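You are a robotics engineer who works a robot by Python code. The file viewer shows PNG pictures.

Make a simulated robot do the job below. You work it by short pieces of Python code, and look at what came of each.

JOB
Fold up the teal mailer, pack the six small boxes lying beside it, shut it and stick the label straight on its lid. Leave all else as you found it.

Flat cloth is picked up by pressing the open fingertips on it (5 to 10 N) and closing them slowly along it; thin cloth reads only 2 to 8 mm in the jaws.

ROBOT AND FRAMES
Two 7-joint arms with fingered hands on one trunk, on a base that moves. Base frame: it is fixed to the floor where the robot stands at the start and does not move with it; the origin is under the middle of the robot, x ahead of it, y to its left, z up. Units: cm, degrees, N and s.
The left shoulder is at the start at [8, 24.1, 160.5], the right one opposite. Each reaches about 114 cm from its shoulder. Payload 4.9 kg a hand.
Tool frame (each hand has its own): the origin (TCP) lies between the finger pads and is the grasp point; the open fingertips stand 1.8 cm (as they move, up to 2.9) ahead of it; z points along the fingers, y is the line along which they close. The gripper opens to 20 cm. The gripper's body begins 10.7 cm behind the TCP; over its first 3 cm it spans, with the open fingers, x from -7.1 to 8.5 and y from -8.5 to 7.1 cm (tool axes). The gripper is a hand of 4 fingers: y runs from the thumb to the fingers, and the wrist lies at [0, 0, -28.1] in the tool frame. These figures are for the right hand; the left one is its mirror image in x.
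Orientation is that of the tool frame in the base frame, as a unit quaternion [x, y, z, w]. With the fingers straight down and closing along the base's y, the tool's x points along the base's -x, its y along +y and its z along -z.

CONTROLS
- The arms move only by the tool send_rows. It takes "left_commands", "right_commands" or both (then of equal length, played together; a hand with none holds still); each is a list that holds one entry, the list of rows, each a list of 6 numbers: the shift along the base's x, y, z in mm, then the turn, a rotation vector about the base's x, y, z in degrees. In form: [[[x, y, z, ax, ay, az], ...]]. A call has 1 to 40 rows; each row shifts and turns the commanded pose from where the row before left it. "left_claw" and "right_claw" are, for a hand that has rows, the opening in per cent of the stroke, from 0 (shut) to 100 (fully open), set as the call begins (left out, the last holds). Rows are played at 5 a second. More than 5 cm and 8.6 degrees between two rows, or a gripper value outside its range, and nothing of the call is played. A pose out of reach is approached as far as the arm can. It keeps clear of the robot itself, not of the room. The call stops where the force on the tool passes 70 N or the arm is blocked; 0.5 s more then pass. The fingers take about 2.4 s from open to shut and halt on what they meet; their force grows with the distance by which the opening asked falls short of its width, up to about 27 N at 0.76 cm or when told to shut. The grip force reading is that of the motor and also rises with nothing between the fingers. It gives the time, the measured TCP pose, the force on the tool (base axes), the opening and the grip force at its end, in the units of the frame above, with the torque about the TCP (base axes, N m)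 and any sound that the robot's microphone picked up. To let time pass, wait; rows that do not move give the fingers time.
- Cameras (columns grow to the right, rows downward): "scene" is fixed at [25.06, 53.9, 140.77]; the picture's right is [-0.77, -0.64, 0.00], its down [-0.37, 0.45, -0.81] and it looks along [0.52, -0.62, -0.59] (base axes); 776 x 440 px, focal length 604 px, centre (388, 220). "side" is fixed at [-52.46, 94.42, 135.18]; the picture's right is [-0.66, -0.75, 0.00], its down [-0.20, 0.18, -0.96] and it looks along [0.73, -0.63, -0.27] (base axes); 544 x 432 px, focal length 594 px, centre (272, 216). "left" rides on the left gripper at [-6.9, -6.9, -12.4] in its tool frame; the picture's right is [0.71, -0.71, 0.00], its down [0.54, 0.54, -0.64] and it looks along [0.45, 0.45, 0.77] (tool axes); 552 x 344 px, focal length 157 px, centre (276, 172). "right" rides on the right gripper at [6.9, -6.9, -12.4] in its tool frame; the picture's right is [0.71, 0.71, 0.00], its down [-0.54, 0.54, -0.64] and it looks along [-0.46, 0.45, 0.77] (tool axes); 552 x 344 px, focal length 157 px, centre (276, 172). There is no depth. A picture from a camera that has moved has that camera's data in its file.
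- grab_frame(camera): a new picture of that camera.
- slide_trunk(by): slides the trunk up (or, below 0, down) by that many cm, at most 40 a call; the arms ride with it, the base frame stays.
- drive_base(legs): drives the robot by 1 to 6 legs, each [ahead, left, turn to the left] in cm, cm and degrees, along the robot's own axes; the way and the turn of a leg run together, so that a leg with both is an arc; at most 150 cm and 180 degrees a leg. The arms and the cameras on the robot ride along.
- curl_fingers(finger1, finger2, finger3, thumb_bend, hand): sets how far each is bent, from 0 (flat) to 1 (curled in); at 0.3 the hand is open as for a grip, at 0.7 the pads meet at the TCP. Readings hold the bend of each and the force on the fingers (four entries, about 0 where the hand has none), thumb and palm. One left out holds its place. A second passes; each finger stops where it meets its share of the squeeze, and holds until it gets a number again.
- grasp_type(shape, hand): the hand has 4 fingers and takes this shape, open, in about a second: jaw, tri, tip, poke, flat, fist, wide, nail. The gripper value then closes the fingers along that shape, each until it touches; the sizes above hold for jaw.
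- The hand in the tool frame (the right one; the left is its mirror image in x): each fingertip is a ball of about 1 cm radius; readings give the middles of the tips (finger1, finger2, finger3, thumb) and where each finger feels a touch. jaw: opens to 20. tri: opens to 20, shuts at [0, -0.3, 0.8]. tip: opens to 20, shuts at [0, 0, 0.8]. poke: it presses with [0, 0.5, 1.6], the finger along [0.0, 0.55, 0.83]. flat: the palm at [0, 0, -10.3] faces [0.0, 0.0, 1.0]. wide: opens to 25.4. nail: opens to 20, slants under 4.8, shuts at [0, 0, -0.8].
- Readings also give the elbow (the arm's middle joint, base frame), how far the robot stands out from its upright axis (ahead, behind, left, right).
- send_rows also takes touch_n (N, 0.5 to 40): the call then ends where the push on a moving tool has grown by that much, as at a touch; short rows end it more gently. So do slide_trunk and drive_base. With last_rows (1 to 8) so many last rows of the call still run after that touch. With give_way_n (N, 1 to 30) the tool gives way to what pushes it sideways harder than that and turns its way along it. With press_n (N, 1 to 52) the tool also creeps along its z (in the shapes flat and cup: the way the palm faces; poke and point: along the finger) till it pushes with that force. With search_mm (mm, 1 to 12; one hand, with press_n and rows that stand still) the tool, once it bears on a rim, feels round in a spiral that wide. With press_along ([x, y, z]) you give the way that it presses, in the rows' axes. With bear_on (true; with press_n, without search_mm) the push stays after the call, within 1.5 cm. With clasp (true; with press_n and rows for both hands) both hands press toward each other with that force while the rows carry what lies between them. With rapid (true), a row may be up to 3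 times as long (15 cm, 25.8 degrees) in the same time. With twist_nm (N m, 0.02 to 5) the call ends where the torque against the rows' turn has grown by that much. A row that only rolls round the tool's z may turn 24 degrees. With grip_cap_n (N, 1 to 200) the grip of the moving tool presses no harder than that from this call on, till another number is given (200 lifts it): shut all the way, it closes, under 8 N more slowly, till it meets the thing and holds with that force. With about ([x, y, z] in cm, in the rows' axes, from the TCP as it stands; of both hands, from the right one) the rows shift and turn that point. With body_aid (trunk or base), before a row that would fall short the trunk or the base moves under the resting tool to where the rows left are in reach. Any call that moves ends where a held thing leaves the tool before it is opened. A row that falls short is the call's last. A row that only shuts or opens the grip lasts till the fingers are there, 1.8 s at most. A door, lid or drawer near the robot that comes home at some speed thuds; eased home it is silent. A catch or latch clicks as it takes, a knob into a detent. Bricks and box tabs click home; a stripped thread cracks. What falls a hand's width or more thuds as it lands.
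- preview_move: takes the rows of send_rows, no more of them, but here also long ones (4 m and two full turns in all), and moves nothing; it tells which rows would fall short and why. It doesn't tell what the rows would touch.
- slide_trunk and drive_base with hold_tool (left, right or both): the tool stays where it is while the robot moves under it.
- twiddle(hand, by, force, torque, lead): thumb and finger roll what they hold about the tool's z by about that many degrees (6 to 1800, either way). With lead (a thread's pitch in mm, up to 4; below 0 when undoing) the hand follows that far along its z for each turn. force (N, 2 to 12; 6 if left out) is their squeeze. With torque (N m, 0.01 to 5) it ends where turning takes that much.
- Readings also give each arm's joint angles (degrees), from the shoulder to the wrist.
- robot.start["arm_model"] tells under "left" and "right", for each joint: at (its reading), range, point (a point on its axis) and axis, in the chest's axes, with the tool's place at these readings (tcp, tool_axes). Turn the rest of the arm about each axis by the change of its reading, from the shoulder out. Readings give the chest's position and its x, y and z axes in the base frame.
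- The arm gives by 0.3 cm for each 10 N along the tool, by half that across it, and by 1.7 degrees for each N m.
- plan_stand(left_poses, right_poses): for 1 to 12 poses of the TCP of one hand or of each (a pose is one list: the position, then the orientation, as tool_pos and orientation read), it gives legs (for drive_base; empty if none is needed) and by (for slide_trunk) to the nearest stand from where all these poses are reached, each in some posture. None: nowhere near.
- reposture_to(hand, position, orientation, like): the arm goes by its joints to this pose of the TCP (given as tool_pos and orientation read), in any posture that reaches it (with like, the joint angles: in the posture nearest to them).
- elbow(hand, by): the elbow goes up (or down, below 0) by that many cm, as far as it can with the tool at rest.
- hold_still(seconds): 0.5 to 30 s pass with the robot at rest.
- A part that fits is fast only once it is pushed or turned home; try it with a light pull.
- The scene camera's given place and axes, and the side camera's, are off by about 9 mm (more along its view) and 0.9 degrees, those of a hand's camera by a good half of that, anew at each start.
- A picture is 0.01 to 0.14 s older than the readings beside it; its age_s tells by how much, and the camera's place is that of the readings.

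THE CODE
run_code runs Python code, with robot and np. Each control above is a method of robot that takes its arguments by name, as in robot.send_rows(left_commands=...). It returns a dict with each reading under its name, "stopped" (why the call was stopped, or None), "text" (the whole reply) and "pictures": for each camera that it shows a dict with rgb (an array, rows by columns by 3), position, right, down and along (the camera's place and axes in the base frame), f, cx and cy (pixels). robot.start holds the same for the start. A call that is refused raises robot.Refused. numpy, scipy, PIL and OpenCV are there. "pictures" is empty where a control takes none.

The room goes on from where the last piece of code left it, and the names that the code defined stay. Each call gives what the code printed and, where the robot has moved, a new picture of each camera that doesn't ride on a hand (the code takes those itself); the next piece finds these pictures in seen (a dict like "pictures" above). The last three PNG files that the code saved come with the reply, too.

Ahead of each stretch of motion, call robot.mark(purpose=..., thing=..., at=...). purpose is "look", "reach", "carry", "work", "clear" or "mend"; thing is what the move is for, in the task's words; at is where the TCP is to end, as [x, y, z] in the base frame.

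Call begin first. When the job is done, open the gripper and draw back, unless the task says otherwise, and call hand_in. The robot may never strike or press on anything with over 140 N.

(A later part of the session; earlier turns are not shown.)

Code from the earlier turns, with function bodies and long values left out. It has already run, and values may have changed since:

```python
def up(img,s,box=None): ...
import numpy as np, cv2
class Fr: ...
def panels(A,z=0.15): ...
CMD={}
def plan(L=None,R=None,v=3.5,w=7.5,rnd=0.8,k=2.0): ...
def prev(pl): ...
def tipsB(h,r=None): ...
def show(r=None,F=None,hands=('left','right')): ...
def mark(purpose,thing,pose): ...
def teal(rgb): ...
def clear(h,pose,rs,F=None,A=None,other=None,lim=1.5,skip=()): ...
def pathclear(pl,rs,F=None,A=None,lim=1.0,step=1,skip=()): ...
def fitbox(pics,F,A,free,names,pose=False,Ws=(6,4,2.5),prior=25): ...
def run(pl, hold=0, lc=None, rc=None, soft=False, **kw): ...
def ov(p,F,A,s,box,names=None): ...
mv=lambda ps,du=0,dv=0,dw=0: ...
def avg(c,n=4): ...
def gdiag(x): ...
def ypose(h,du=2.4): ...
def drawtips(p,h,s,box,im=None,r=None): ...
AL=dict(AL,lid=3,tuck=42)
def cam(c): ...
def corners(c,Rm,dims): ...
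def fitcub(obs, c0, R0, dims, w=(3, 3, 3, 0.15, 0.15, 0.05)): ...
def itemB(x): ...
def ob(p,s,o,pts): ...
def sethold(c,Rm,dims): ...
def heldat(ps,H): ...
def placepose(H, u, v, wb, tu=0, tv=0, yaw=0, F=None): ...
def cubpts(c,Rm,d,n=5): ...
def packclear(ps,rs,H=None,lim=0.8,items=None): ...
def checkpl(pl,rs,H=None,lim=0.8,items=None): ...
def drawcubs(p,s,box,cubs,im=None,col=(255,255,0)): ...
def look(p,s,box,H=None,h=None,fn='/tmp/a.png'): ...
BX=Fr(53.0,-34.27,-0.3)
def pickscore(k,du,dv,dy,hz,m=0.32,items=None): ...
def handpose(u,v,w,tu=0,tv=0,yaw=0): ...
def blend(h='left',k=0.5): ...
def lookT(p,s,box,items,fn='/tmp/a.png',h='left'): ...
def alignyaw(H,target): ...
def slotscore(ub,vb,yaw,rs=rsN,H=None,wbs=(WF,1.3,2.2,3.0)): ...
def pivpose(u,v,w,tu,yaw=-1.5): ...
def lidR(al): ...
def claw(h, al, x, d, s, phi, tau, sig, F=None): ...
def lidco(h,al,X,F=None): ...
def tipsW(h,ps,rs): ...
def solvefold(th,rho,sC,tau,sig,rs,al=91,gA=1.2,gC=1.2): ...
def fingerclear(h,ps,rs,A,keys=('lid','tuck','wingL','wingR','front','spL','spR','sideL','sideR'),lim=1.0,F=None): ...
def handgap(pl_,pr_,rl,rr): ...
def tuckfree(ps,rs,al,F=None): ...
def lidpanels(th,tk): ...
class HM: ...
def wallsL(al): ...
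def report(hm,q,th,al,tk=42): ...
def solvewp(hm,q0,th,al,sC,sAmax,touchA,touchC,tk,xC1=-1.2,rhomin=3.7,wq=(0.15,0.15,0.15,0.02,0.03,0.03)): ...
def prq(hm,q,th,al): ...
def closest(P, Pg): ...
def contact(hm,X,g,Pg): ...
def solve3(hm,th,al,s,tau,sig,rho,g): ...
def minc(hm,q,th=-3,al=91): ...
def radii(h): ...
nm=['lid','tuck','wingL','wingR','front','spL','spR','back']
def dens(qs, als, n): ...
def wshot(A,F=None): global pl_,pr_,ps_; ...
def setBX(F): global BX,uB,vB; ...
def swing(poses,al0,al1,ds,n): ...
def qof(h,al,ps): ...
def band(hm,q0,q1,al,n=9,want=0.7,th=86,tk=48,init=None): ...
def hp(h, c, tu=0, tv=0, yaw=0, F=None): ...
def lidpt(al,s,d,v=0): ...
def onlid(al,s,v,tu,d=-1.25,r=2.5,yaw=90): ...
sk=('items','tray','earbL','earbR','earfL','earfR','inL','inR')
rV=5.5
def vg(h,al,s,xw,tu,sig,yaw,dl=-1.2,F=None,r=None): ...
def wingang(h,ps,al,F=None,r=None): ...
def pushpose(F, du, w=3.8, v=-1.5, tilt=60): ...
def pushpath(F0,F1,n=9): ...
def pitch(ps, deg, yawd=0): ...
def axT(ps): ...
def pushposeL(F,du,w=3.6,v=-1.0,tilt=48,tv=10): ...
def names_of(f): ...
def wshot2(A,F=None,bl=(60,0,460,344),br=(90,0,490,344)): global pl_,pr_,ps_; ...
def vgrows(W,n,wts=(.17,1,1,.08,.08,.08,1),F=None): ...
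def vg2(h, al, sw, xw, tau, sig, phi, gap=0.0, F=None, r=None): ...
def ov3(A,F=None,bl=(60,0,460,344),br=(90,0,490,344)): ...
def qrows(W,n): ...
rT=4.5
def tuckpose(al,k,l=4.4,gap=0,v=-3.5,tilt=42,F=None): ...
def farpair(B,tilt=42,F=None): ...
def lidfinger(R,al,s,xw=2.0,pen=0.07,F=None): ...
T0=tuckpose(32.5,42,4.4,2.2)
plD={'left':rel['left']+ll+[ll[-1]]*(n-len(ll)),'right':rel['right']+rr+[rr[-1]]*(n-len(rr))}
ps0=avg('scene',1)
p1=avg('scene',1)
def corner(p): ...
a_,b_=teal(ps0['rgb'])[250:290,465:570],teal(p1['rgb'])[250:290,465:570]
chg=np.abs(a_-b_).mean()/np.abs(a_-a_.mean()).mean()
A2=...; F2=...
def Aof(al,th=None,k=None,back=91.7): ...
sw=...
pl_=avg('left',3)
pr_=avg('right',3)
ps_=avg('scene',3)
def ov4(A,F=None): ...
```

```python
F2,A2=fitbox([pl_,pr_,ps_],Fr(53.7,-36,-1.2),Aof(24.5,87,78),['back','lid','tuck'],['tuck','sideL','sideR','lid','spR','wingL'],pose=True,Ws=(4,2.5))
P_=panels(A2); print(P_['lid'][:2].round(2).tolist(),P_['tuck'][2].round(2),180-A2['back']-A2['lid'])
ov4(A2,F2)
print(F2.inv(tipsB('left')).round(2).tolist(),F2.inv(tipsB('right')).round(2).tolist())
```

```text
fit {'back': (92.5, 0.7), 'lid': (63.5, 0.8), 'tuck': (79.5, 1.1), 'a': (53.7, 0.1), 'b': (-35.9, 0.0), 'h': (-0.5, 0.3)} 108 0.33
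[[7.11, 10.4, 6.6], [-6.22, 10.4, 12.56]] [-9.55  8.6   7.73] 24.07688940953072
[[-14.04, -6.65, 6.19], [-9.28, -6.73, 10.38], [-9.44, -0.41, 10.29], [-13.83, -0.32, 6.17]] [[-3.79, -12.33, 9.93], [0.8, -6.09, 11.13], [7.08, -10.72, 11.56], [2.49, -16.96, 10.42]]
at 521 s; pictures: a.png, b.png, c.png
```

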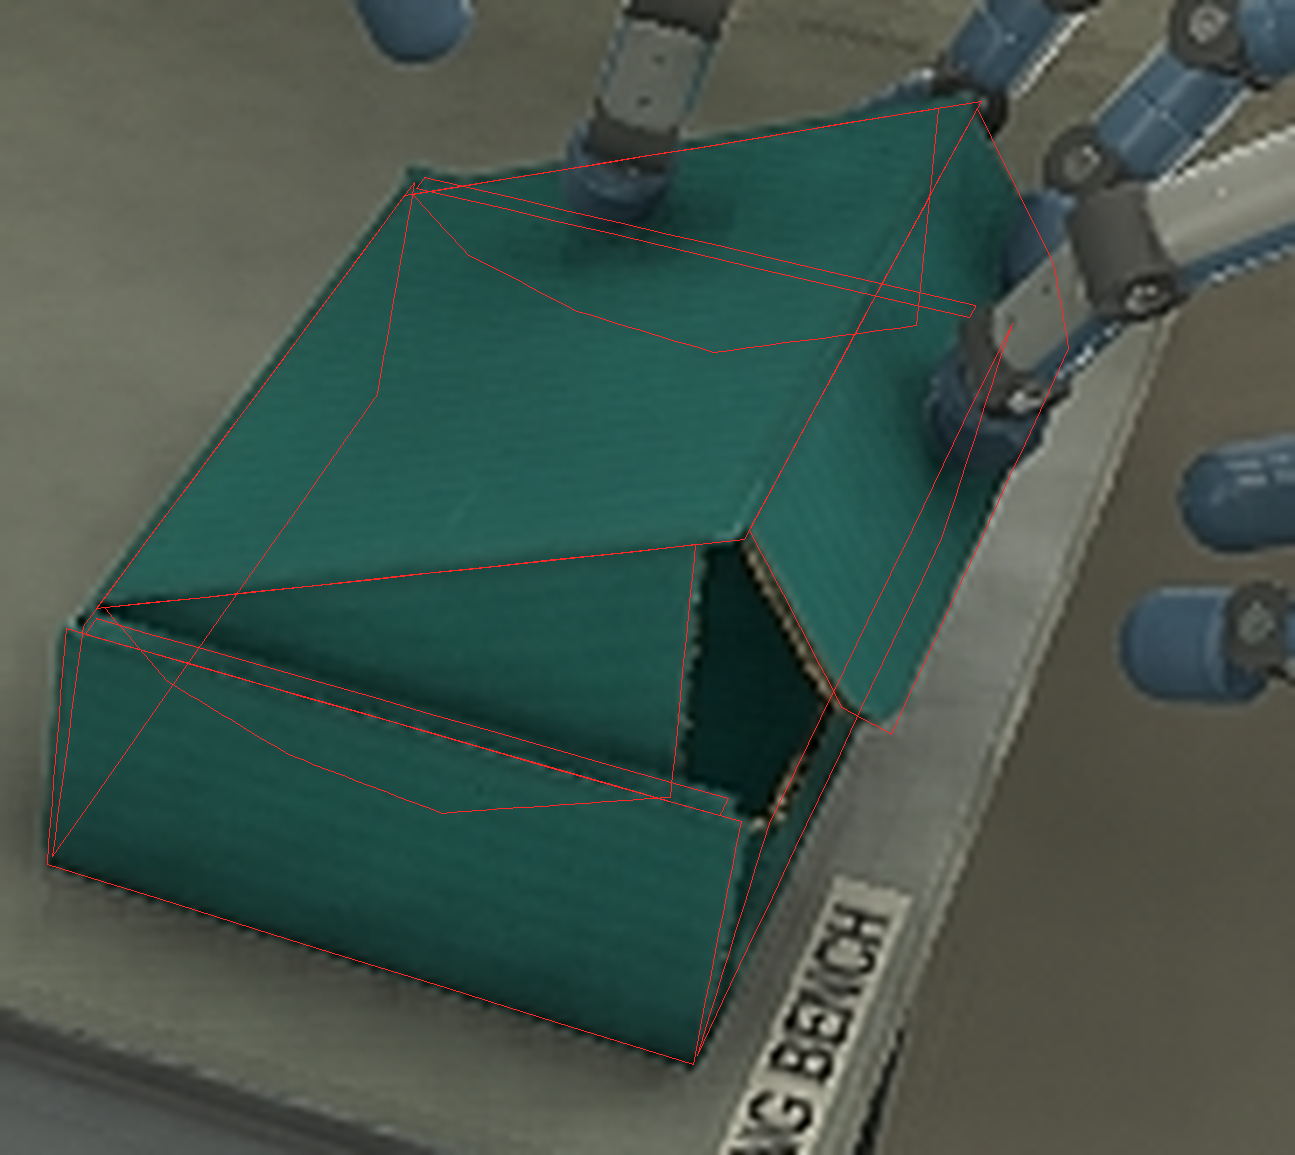

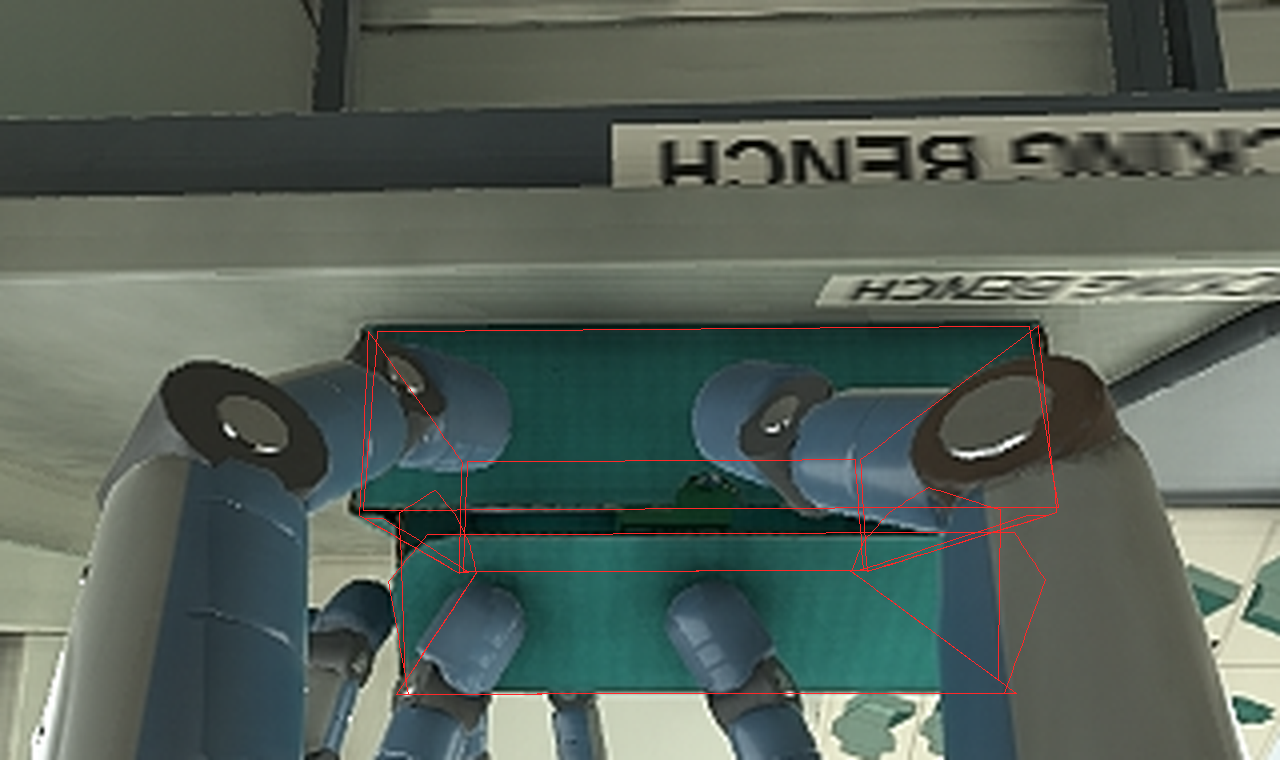

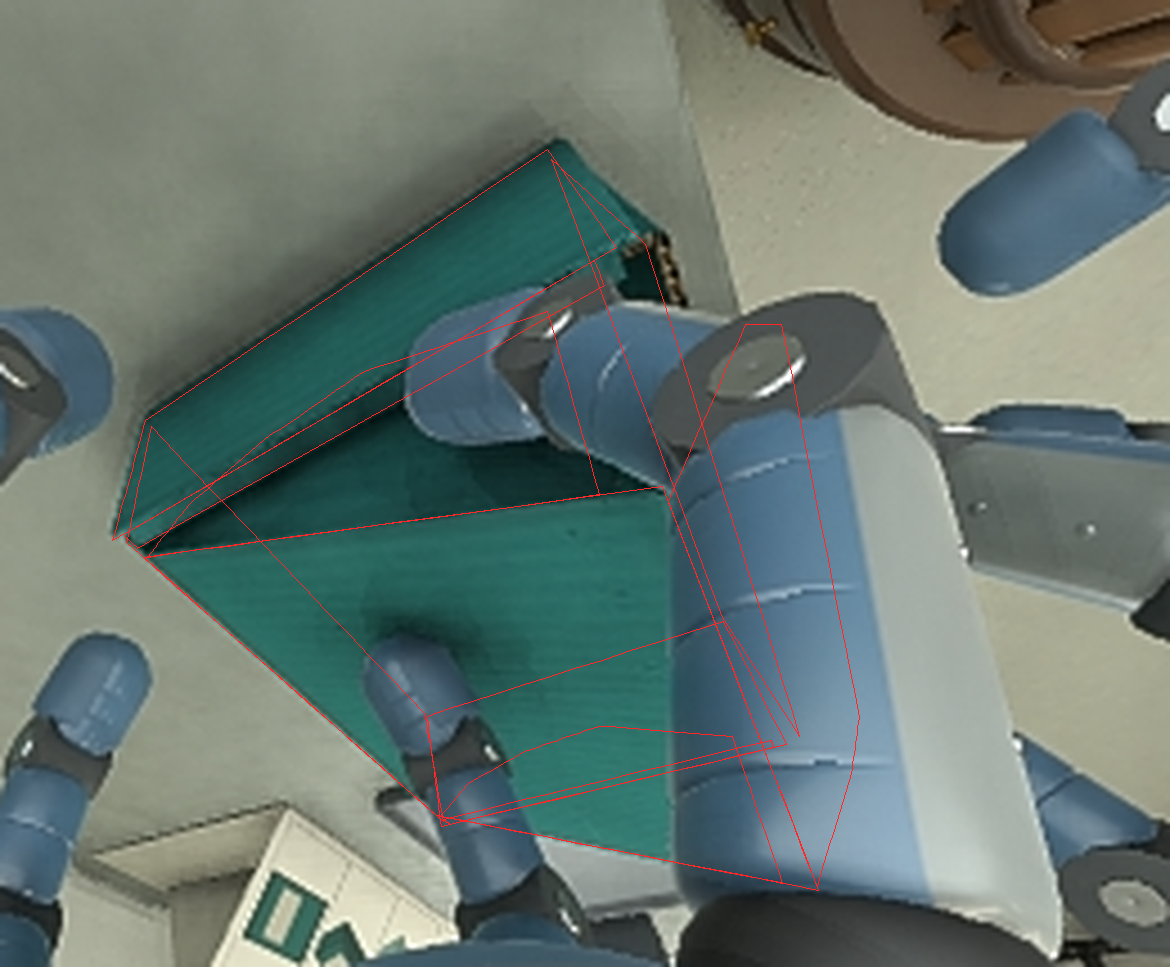

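```python
setBX(Fr(53.65,-35.95,-0.9)); A_=Aof(24.5,87,79,back=92.3)
def stop(u,w=5.4,v=-3.5,tu=0): return hp('right',[u+0.707*rV*np.cos(np.radians(tu)),v,w+0.707*rV*np.sin(np.radians(tu))],tu,0,90)
for u in (9.0,9.3,9.6,10.2): print(u,clear('right',stop(u),[rV]*4,BX,A_,lim=2,skip=sk))
ST1=stop(10.2)
wayR=[mv(CMD['right'],1.2,0,1.5),hp('right',[9,-9.5,12.3],5,-3,70),hp('right',[14,-5,9],1,0,87),ST1]
plH=plan(R=wayR,v=2.0,w=6); n=len(plH['right'])
plH['left']=[mv(CMD['left'],-0.4*min(1,(i+1)/2),0,0.45*min(1,(i+1)/3)) for i in range(n)]
pathclear({'right':plH['right']},{'left':[rT]*4,'right':[rV]*4},BX,Aof(27,87,76,back=92),lim=1.5,skip=sk)
print(n,prev(plH))
```

```text
9.0 {'back': (0.1, 'f1dist'), 'lid': (0.1, 'f1dist'), 'wingR': (1.3, 'f1dist'), 'spR': (1.7, 'f1mid')}
9.3 {'back': (0.3, 'f2dist'), 'lid': (0.3, 'f2dist'), 'wingR': (1.5, 'f1mid'), 'spR': (1.8, 'f1mid')}
9.6 {'back': (0.6, 'f2dist'), 'lid': (0.6, 'f2dist'), 'wingR': (1.6, 'f1mid'), 'spR': (1.9, 'f1mid')}
10.2 {'back': (1.2, 'f2dist'), 'lid': (1.2, 'f2dist'), 'wingR': (2.0, 'f1mid')}
0 r {'lid': (0.8, 'f2tip'), 'wingR': (0.8, 'f1tip')}
1 r {'lid': (0.8, 'f1tip'), 'wingR': (0.8, 'f1tip')}
2 r {'lid': (0.9, 'f1tip'), 'wingR': (0.9, 'f1tip')}
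3 r {'lid': (1.5, 'f1tip'), 'wingR': (1.5, 'f1tip')}
10 r {'back': (1.3, 'f1dist'), 'lid': (1.3, 'f1dist')}
11 r {'back': (1.1, 'f2dist'), 'lid': (1.1, 'f2dist')}
preview 12 rows: every row is in reach
left fingertips at the last pose, as now bent (base frame): [[47.3, -33.3, 86.5], [51.9, -32.5, 90.8], [50.6, -26.3, 90.6], [46.2, -27.1, 86.5]]
right fingertips at the last pose, as now bent (base frame): [[71.4, -29.3, 85.4], [69.9, -21.6, 85.4], [77.5, -20.1, 85.3], [79.0, -27.8, 85.4]]
12 None
at 521 s; pictures: scene, side
```

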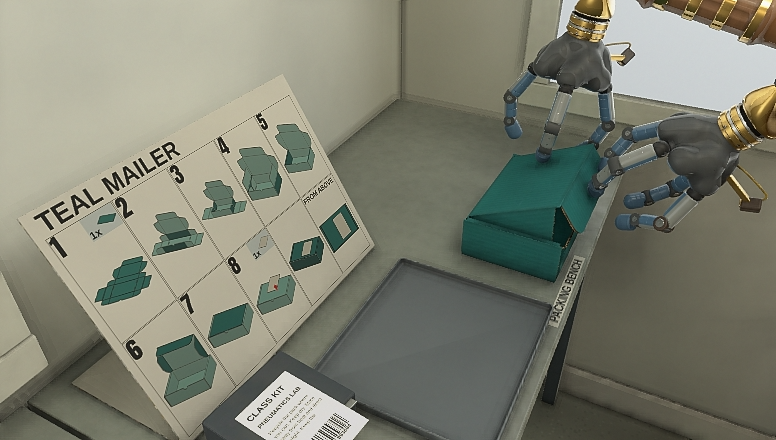

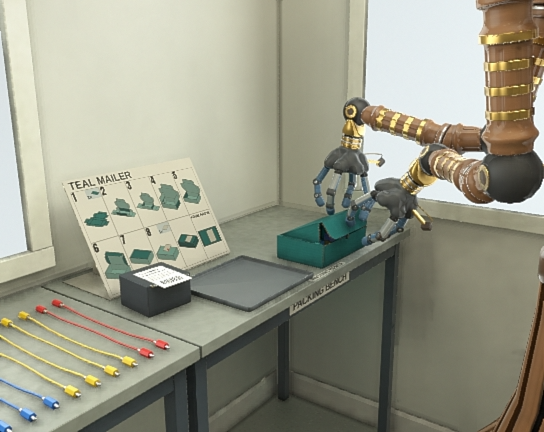

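```python
wayR=[mv(CMD['right'],1.2,0,2.0),hp('right',[9,-9.5,12.7],5,-3,70),hp('right',[14.1,-5,9.2],1,0,87),ST1]
plH=plan(R=wayR,v=2.2,w=6); n=len(plH['right'])
plH['left']=[mv(CMD['left'],-0.35*min(1,(i+1)/1),0,0.35*min(1,(i+1)/3)) for i in range(n)]
mark('reach','back wall of the mailer, to steady it',ST1)
run(plH,hold=2); show(F=BX)
pl_=avg('left',3); pr_=avg('right',3); ps_=avg('scene',3)
F2,A2=fitbox([pl_,pr_,ps_],BX,Aof(25,87,72),['back','lid','tuck'],['tuck','sideL','sideR','lid','spR','wingL'],pose=True,Ws=(6,4,2.5))
P_=panels(A2); print(P_['lid'][:2].round(2).tolist(),P_['tuck'][2].round(2),180-A2['back']-A2['lid'])
ov4(A2,F2); ov(pr_,F2,A2,2.4,(0,0,552,344),nm+['sideL','sideR']).save('/tmp/c.png')
print(F2.inv(tipsB('left')).round(2).tolist(),F2.inv(tipsB('right')).round(2).tolist())
```

```text
>> ['left_mean force: [-0.51, -0.24, 1.74]', 'left_touch: [-, -, [4.39, 0.57, 1.85], -]', 'right_mean force: [-0.13, 0.37, -0.15]']
t 524.9 stopped None | chest [-0.33, -28.6, 158.73] [('left_touch', [None, None, [4.39, 0.57, 1.85], None])]
  left tcp [-12.35  -3.5    9.2 ] err [-0.06  0.02  0.06] 0.1 F [-0.2 -0.8  2.1] M [ 0.02 -0.09  0.01] w 6.92 ff [0.0, 0.1, 1.6, 0.0, 0.0, 0.1]
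     tips [[-14.2, -6.7, 6.5], [-9.5, -6.7, 10.7], [-9.4, -0.3, 10.8], [-14.0, -0.3, 6.5]] q [1, -10, -51, 96, -42, -63, 11] elbowT [-5. -7. 34.]
  right tcp [14.06 -3.37  6.14] err [-0.03  0.13 -0.06] 0.4 F [-0.2 -0.7  0. ] M [-0.01 -0.03 -0.01] w 8.92 ff [0.0, 0.0, 0.0, 0.1, 0.0, 0.0]
     tips [[10.1, -7.3, 5.4], [10.2, 0.5, 5.4], [18.0, 0.5, 5.3], [17.9, -7.3, 5.4]] q [-17, 31, 12, 54, -7, -84, -127] elbowT [ 27. -45.  43.]
fit {'back': (93.5, 0.8), 'lid': (61.5, 0.8), 'tuck': (70.5, 1.2), 'a': (54.2, 0.1), 'b': (-36.0, 0.0), 'h': (-0.2, 0.2)} 104 0.66
[[6.99, 10.4, 6.6], [-6.24, 10.4, 12.76]] [-10.36   8.6    8.57] 24.96090740039832
[[-14.88, -6.44, 6.54], [-10.12, -6.55, 10.73], [-10.03, -0.14, 10.79], [-14.63, -0.12, 6.52]] [[9.44, -7.41, 5.36], [9.58, 0.43, 5.35], [17.39, 0.35, 5.3], [17.25, -7.48, 5.37]]
at 525 s; pictures: scene, side, a.png, b.png, c.png
```

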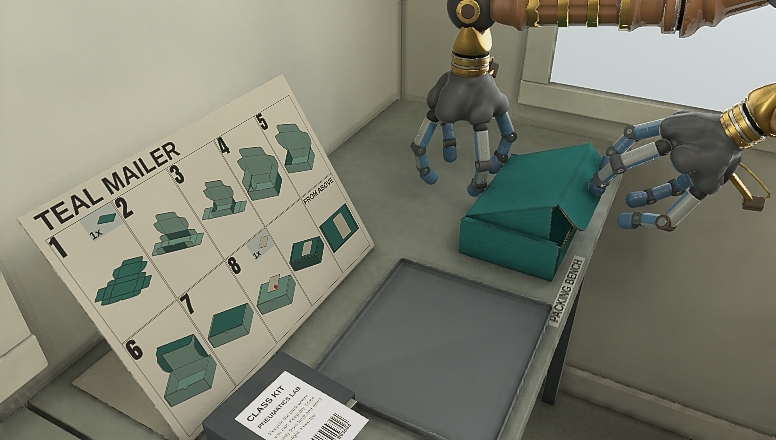

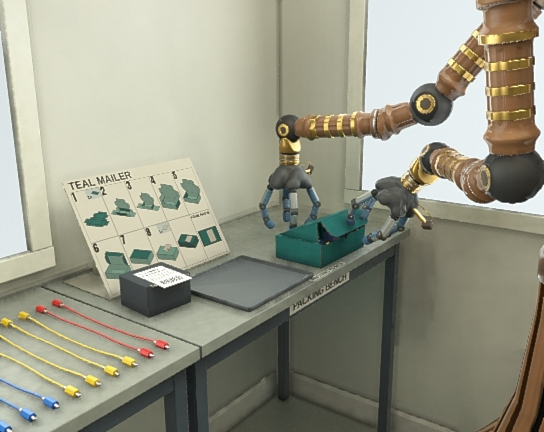

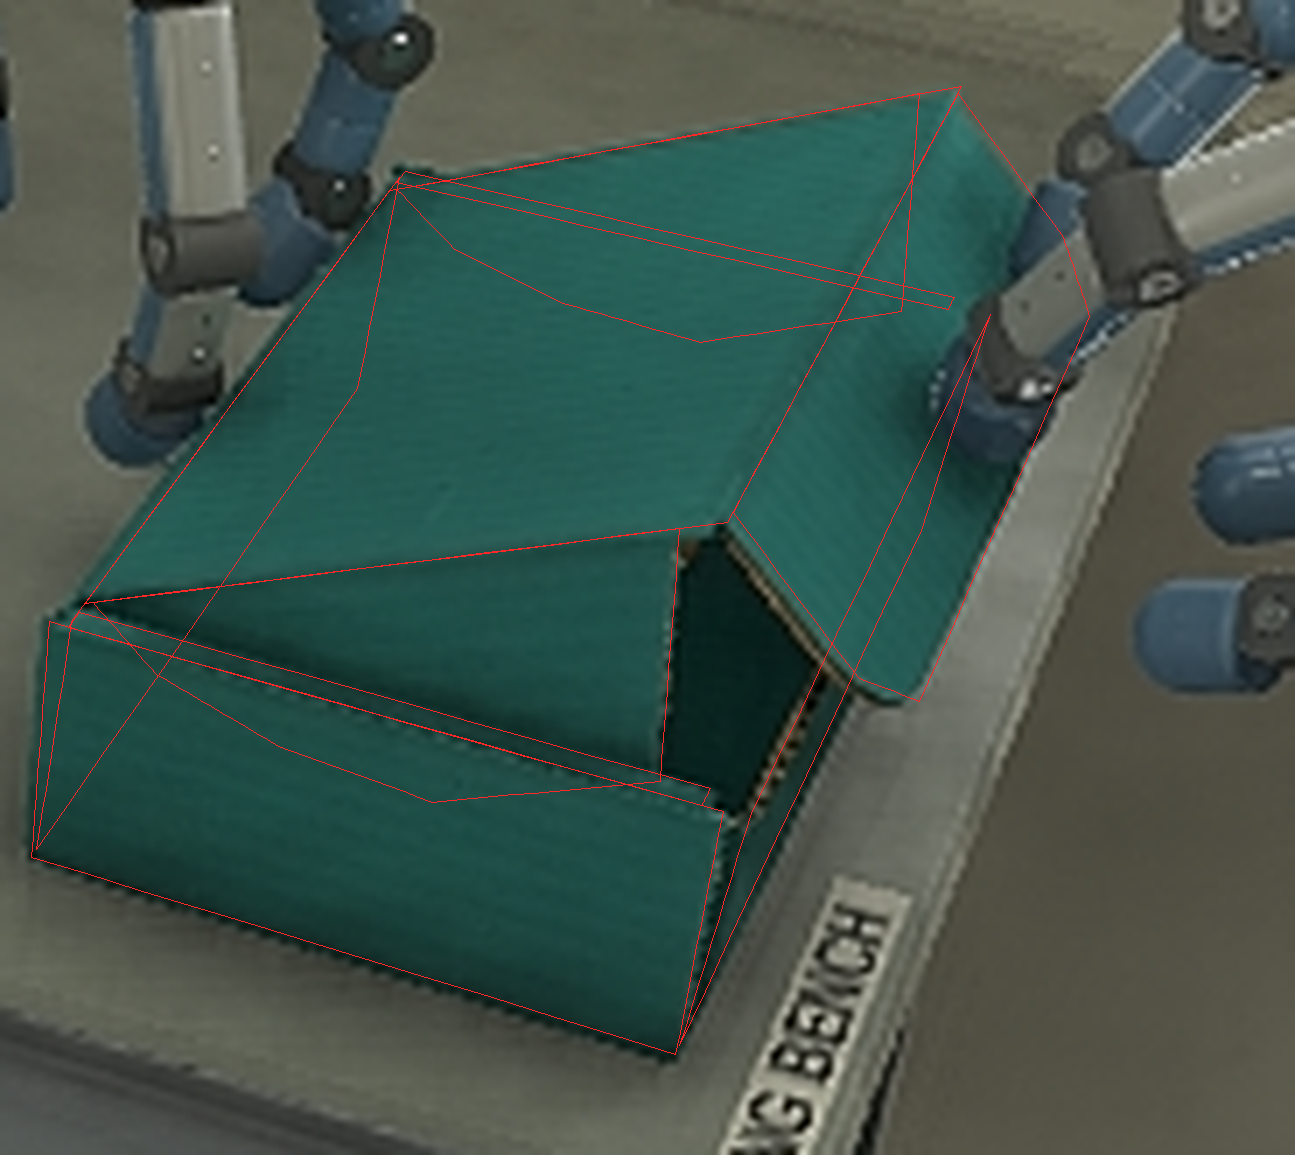

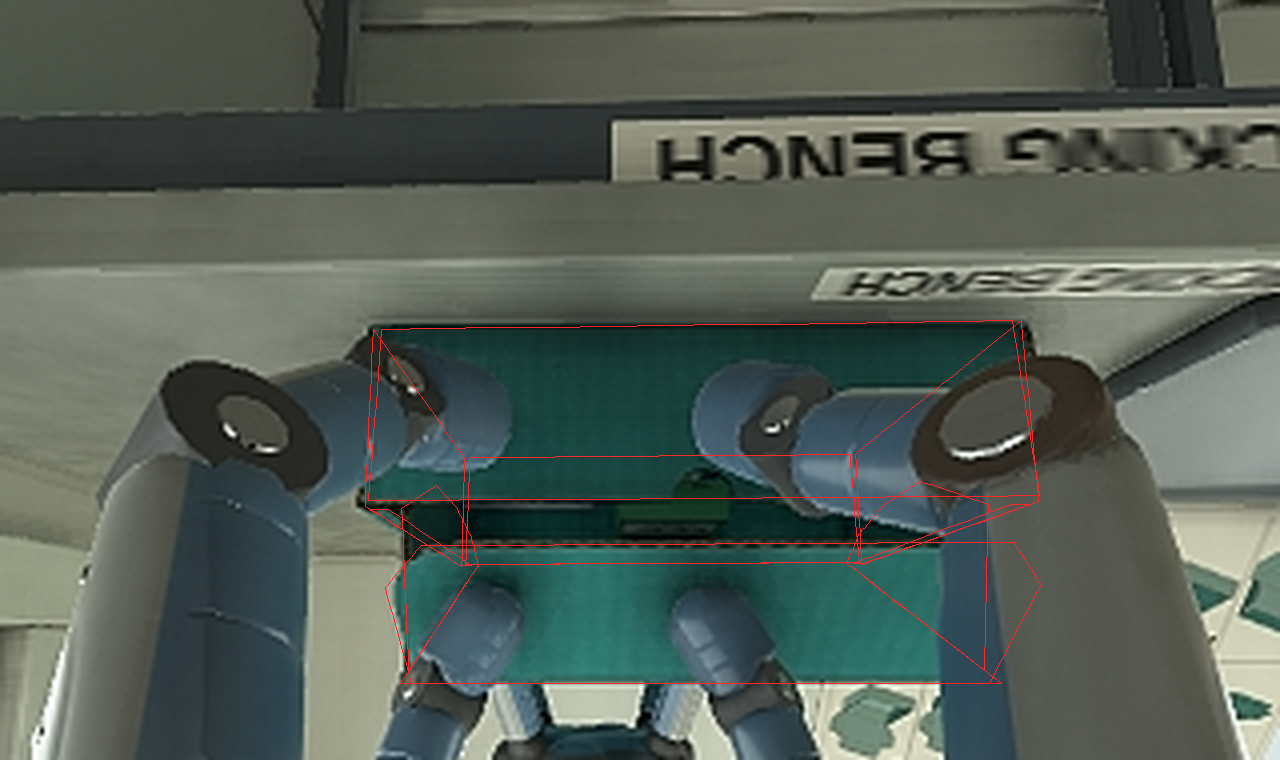

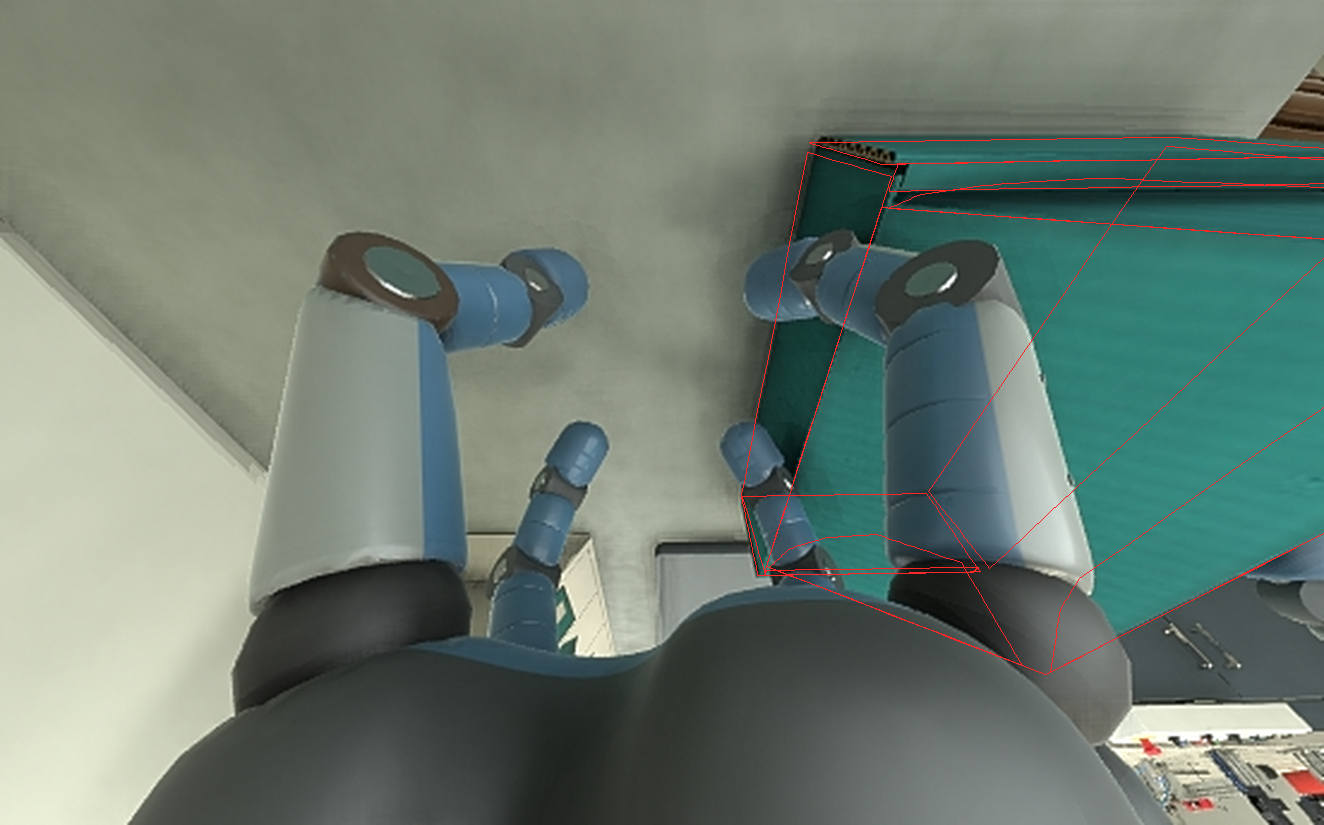

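```python
setBX(Fr(54.7,-36.0,-0.8))
B0=BX.inv(tipsB('left'))[1:3].mean(0); print(B0.round(2))
path=[(-10.05,10.72),(-9.5,10.6),(-9.0,10.4),(-8.55,10.15),(-8.15,9.95),(-7.85,9.8)]
c0=CMD['left']
rows=[mv(c0,u-B0[0],0,w-B0[2]) for u,w in path]
mark('work','fold the front flap of the lid in',rows[-1])
run({'left':rows},hold=2); show(F=BX)
def look5(A0,F0=None):
    global pl_,pr_,ps_,F2,A2
    pl_=avg('left',3); pr_=avg('right',3); ps_=avg('scene',4)
    F2,A2=fitbox([pl_,pr_,ps_],F0 or BX,A0,['back','lid','tuck'],['tuck','sideL','sideR','lid','spR','wingL'],pose=True,Ws=(6,4,2.5))
    P_=panels(A2); print('edge',P_['lid'][1].round(2),'tip',P_['tuck'][2].round(2),'alpha',round(180-A2['back']-A2['lid'],1))
    ov4(A2,F2); up(ps_['rgb'],14,(535,175,615,270)).save('/tmp/c.png')
    print(F2.inv(tipsB('left')).round(2).tolist(),F2.inv(tipsB('right')).round(2).tolist())
look5(Aof(26,87,105))
```

```text
[-10.51  -3.45  10.76]
  >> ['left_mean force: [-4.68, -0.52, 1.07]', 'left_touch: [-, [0.58, 4.38, 1.93], [4.31, 0.51, 1.95], -]', 'right_mean force: [3.13, 0.36, 2.38]', 'right_touch: [[7.75, 0.5, -0.4], [0.46, 7.67, -0.47], -, -]']
t 526.9 stopped None | chest [-0.35, -28.6, 158.73] [('left_touch', [None, [0.58, 4.38, 1.93], [4.31, 0.51, 1.95], None]), ('right_touch', [[7.75, 0.5, -0.4], [0.46, 7.67, -0.47], None, None])]
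  left tcp [-10.85  -3.49   8.23] err [-0.17 -0.03  0.04] 0.1 F [-5.3  0.2  0.8] M [ 0.   -0.09  0.12] w 6.86 ff [0.0, 0.7, 4.3, 0.1, 0.0, 0.0]
     tips [[-12.7, -6.7, 5.6], [-8.0, -6.7, 9.8], [-8.0, -0.4, 9.7], [-12.5, -0.3, 5.6]] q [2, -7, -52, 93, -40, -63, 13] elbowT [-2. -7. 34.]
  right tcp [13.04 -3.41  6.28] err [0.01 0.08 0.08] 0.4 F [ 3.3 -0.4  3.1] M [0.01 0.17 0.05] w 8.92 ff [2.1, 1.7, 0.0, 0.0, 0.0, 0.0]
     tips [[9.1, -7.3, 5.5], [9.1, 0.4, 5.4], [16.9, 0.5, 5.4], [16.9, -7.3, 5.5]] q [-17, 32, 12, 53, -7, -84, -127] elbowT [ 27. -45.  43.]
fit {'back': (93.6, 0.9), 'lid': (61.5, 0.9), 'tuck': (109.7, 1.9), 'a': (54.8, 0.1), 'b': (-35.9, 0.0), 'h': (-0.1, 0.4)} 98 0.36
edge [-6.26 10.4  12.74] tip [-6.79  8.6   6.89] alpha 24.9
[[-12.92, -6.55, 5.57], [-8.16, -6.66, 9.76], [-8.09, -0.33, 9.74], [-12.66, -0.22, 5.55]] [[8.95, -7.45, 5.54], [9.04, 0.22, 5.36], [16.83, 0.22, 5.41], [16.7, -7.62, 5.49]]
at 527 s; pictures: scene, side, a.png, b.png, c.png
```

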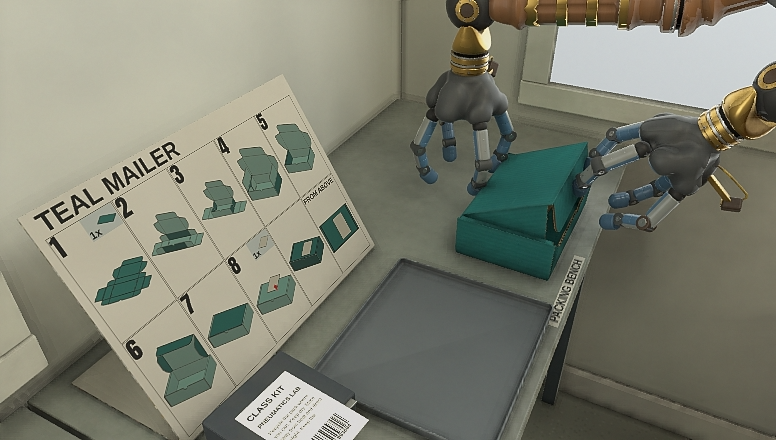

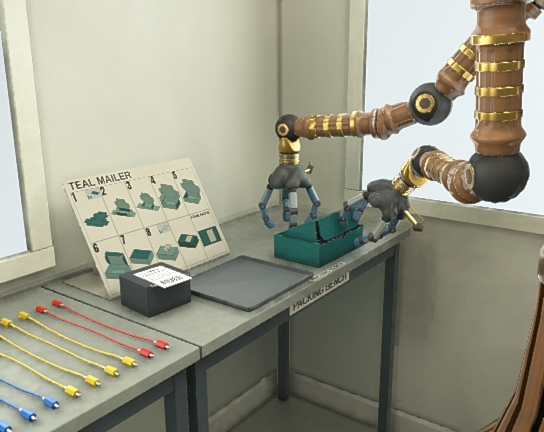

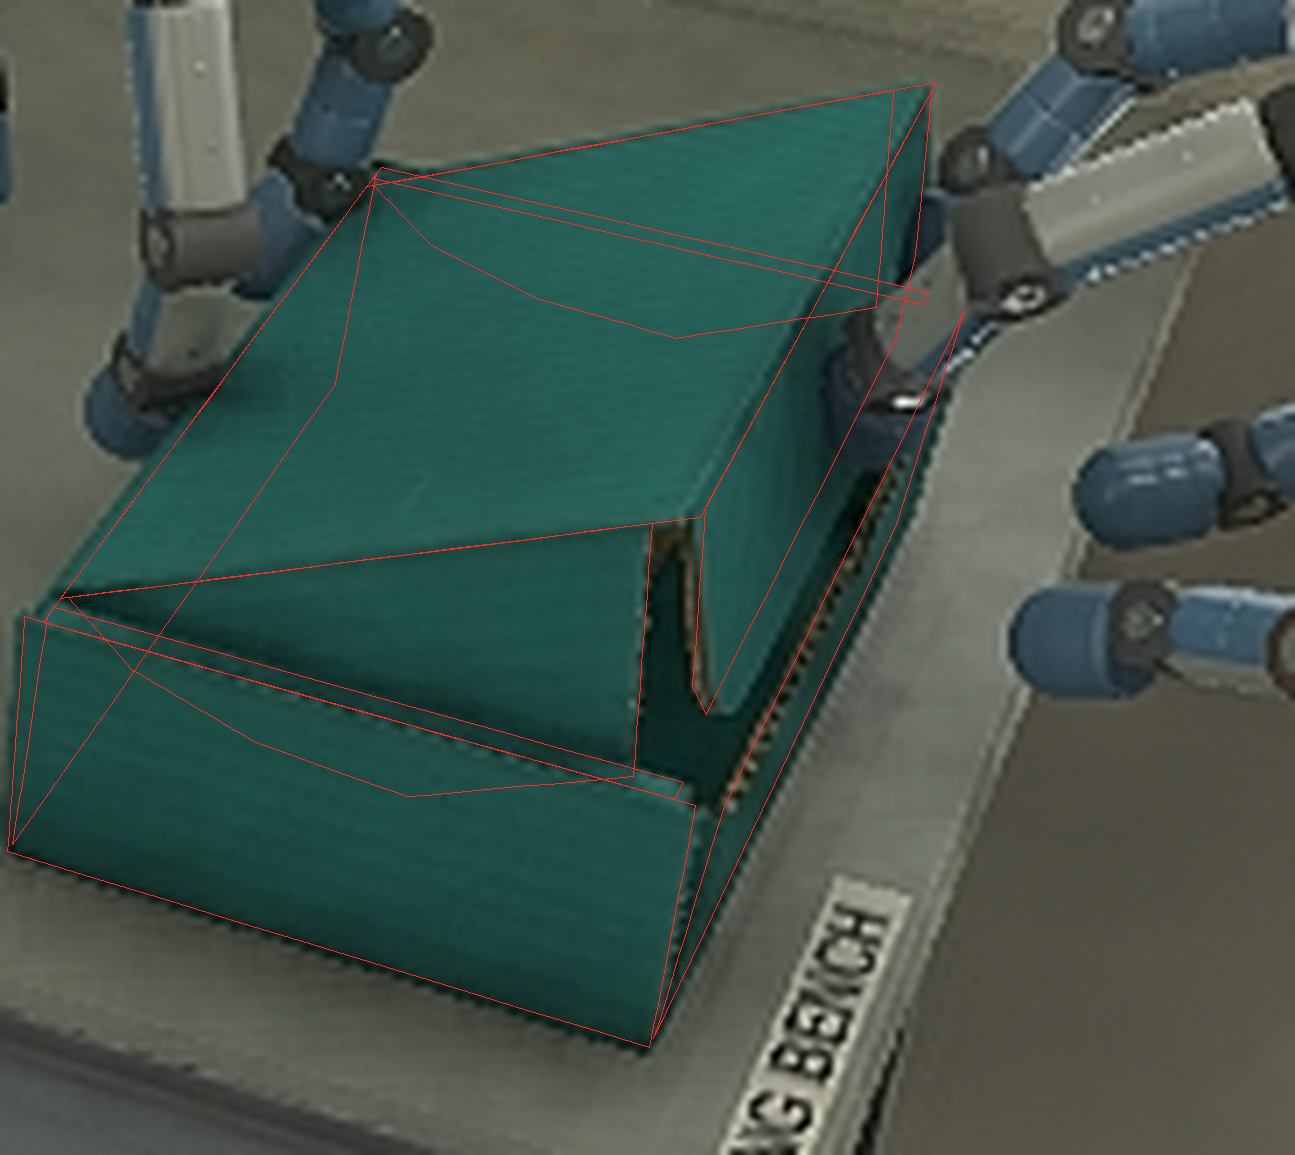

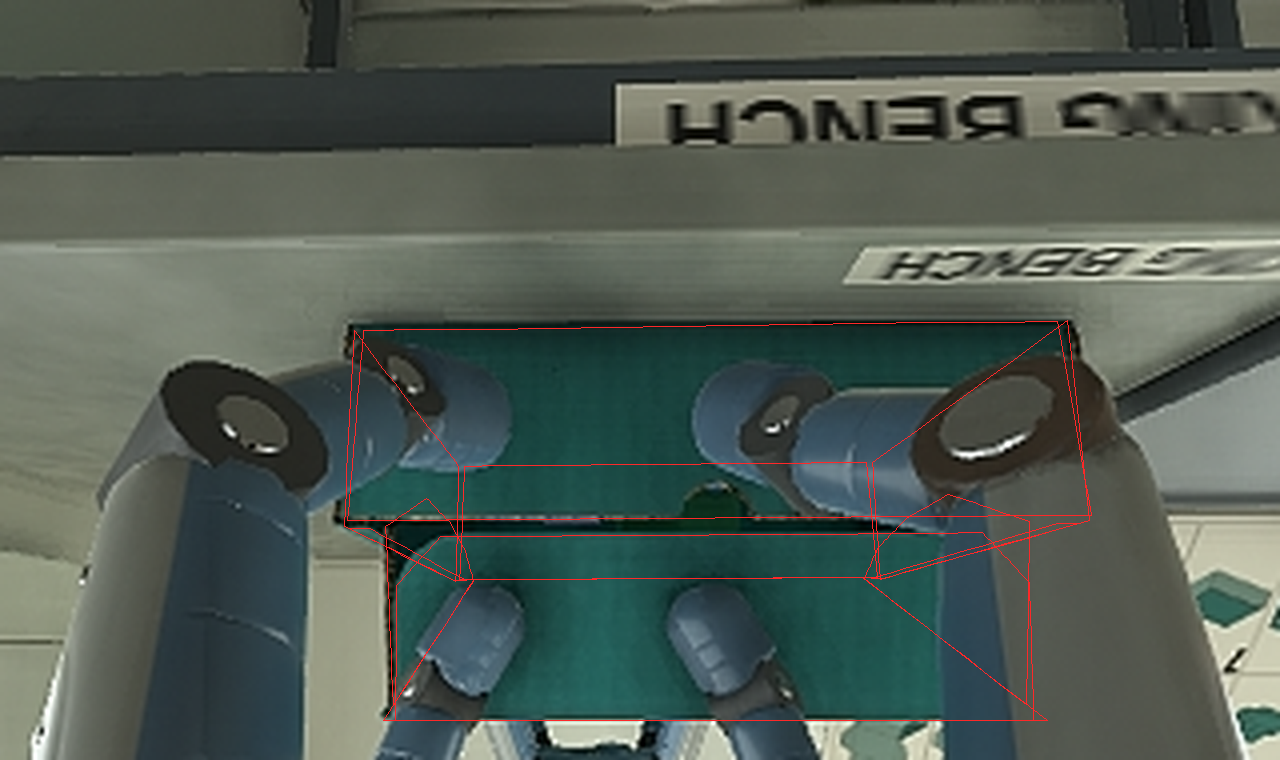

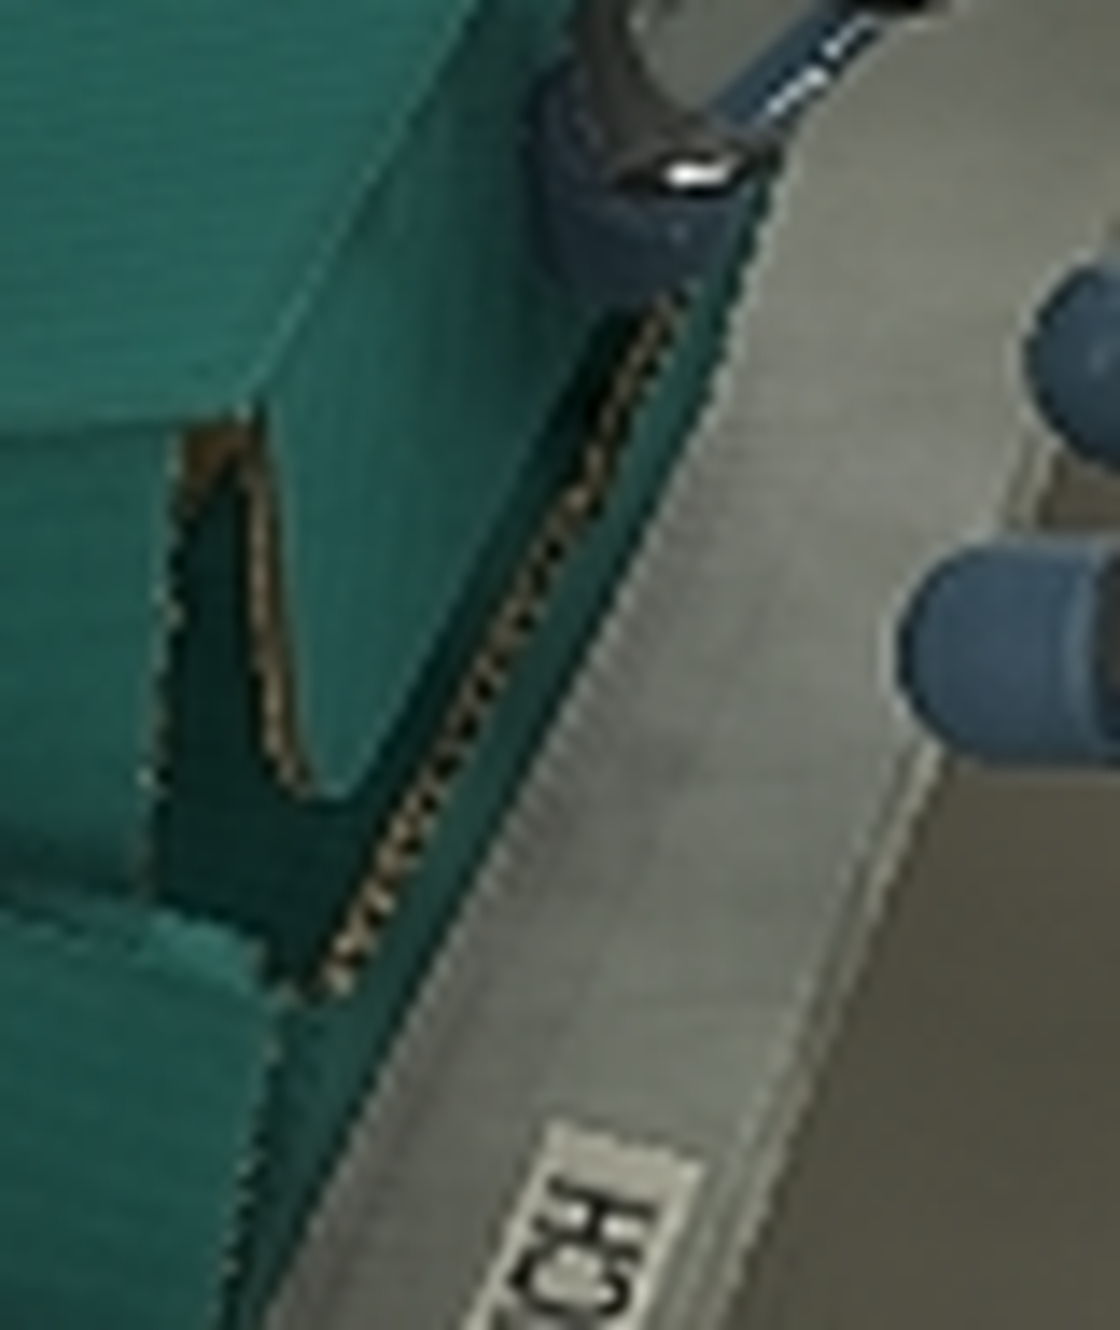

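```python
setBX(Fr(54.78,-35.95,-0.5))
c0=CMD['left']; rows=[mv(c0,du,0,dw) for du,dw in ((0.0,-0.35),(-0.03,-0.75),(-0.1,-1.15),(-0.18,-1.45),(-0.22,-1.62))]
mark('work','tuck the lid flap in behind the front wall',rows[-1])
run({'left':rows},hold=2); show(F=BX)
look5(Aof(19,87,105,back=93))
```

```text
>> ['left_mean force: [-2.78, -0.96, 1.42]', 'left_touch: [-, -, [4.73, 0.58, 1.78], -]', 'right_mean force: [3.78, 0.43, 2.16]', 'right_touch: [[7.83, 0.56, -0.38], [0.44, 7.7, -0.33], -, -]']
t 528.7 stopped None | chest [-0.31, -28.6, 158.73] [('left_touch', [None, None, [4.73, 0.58, 1.78], None]), ('right_touch', [[7.83, 0.56, -0.38], [0.44, 7.7, -0.33], None, None])]
  left tcp [-10.87  -3.51   6.62] err [ 0.14 -0.05  0.05] 0.1 F [-3.1 -0.1  0.8] M [ 0.03 -0.1   0.11] w 6.82 ff [0.0, 0.0, 3.1, 0.0, 0.0, 0.1]
     tips [[-12.8, -6.7, 4.0], [-8.0, -6.7, 8.0], [-8.0, -0.4, 8.2], [-12.5, -0.3, 3.9]] q [1, -6, -52, 91, -40, -61, 14] elbowT [-1. -7. 34.]
  right tcp [12.97 -3.51  6.29] err [0.04 0.1  0.09] 0.4 F [3.8 0.7 1.6] M [-0.01  0.09  0.05] w 8.92 ff [2.5, 1.6, 0.0, 0.0, 0.0, 0.0]
     tips [[9.0, -7.3, 5.5], [9.2, 0.4, 5.6], [16.9, 0.4, 5.4], [16.8, -7.5, 5.5]] q [-17, 32, 12, 53, -7, -84, -127] elbowT [ 27. -45.  43.]
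fit {'back': (93.8, 1.1), 'lid': (63.9, 1.1), 'tuck': (115.7, 1.4), 'a': (54.8, 0.1), 'b': (-36.0, 0.0), 'h': (-0.4, 0.4)} 110 0.48
edge [-6.54 10.4  12.15] tip [-6.2   8.6   6.29] alpha 22.3
[[-12.78, -6.6, 3.96], [-8.02, -6.66, 8.04], [-7.96, -0.36, 8.17], [-12.55, -0.28, 3.94]] [[9.0, -7.33, 5.55], [9.17, 0.4, 5.58], [16.89, 0.36, 5.42], [16.79, -7.47, 5.5]]
at 529 s; pictures: scene, side, a.png, b.png, c.png
```

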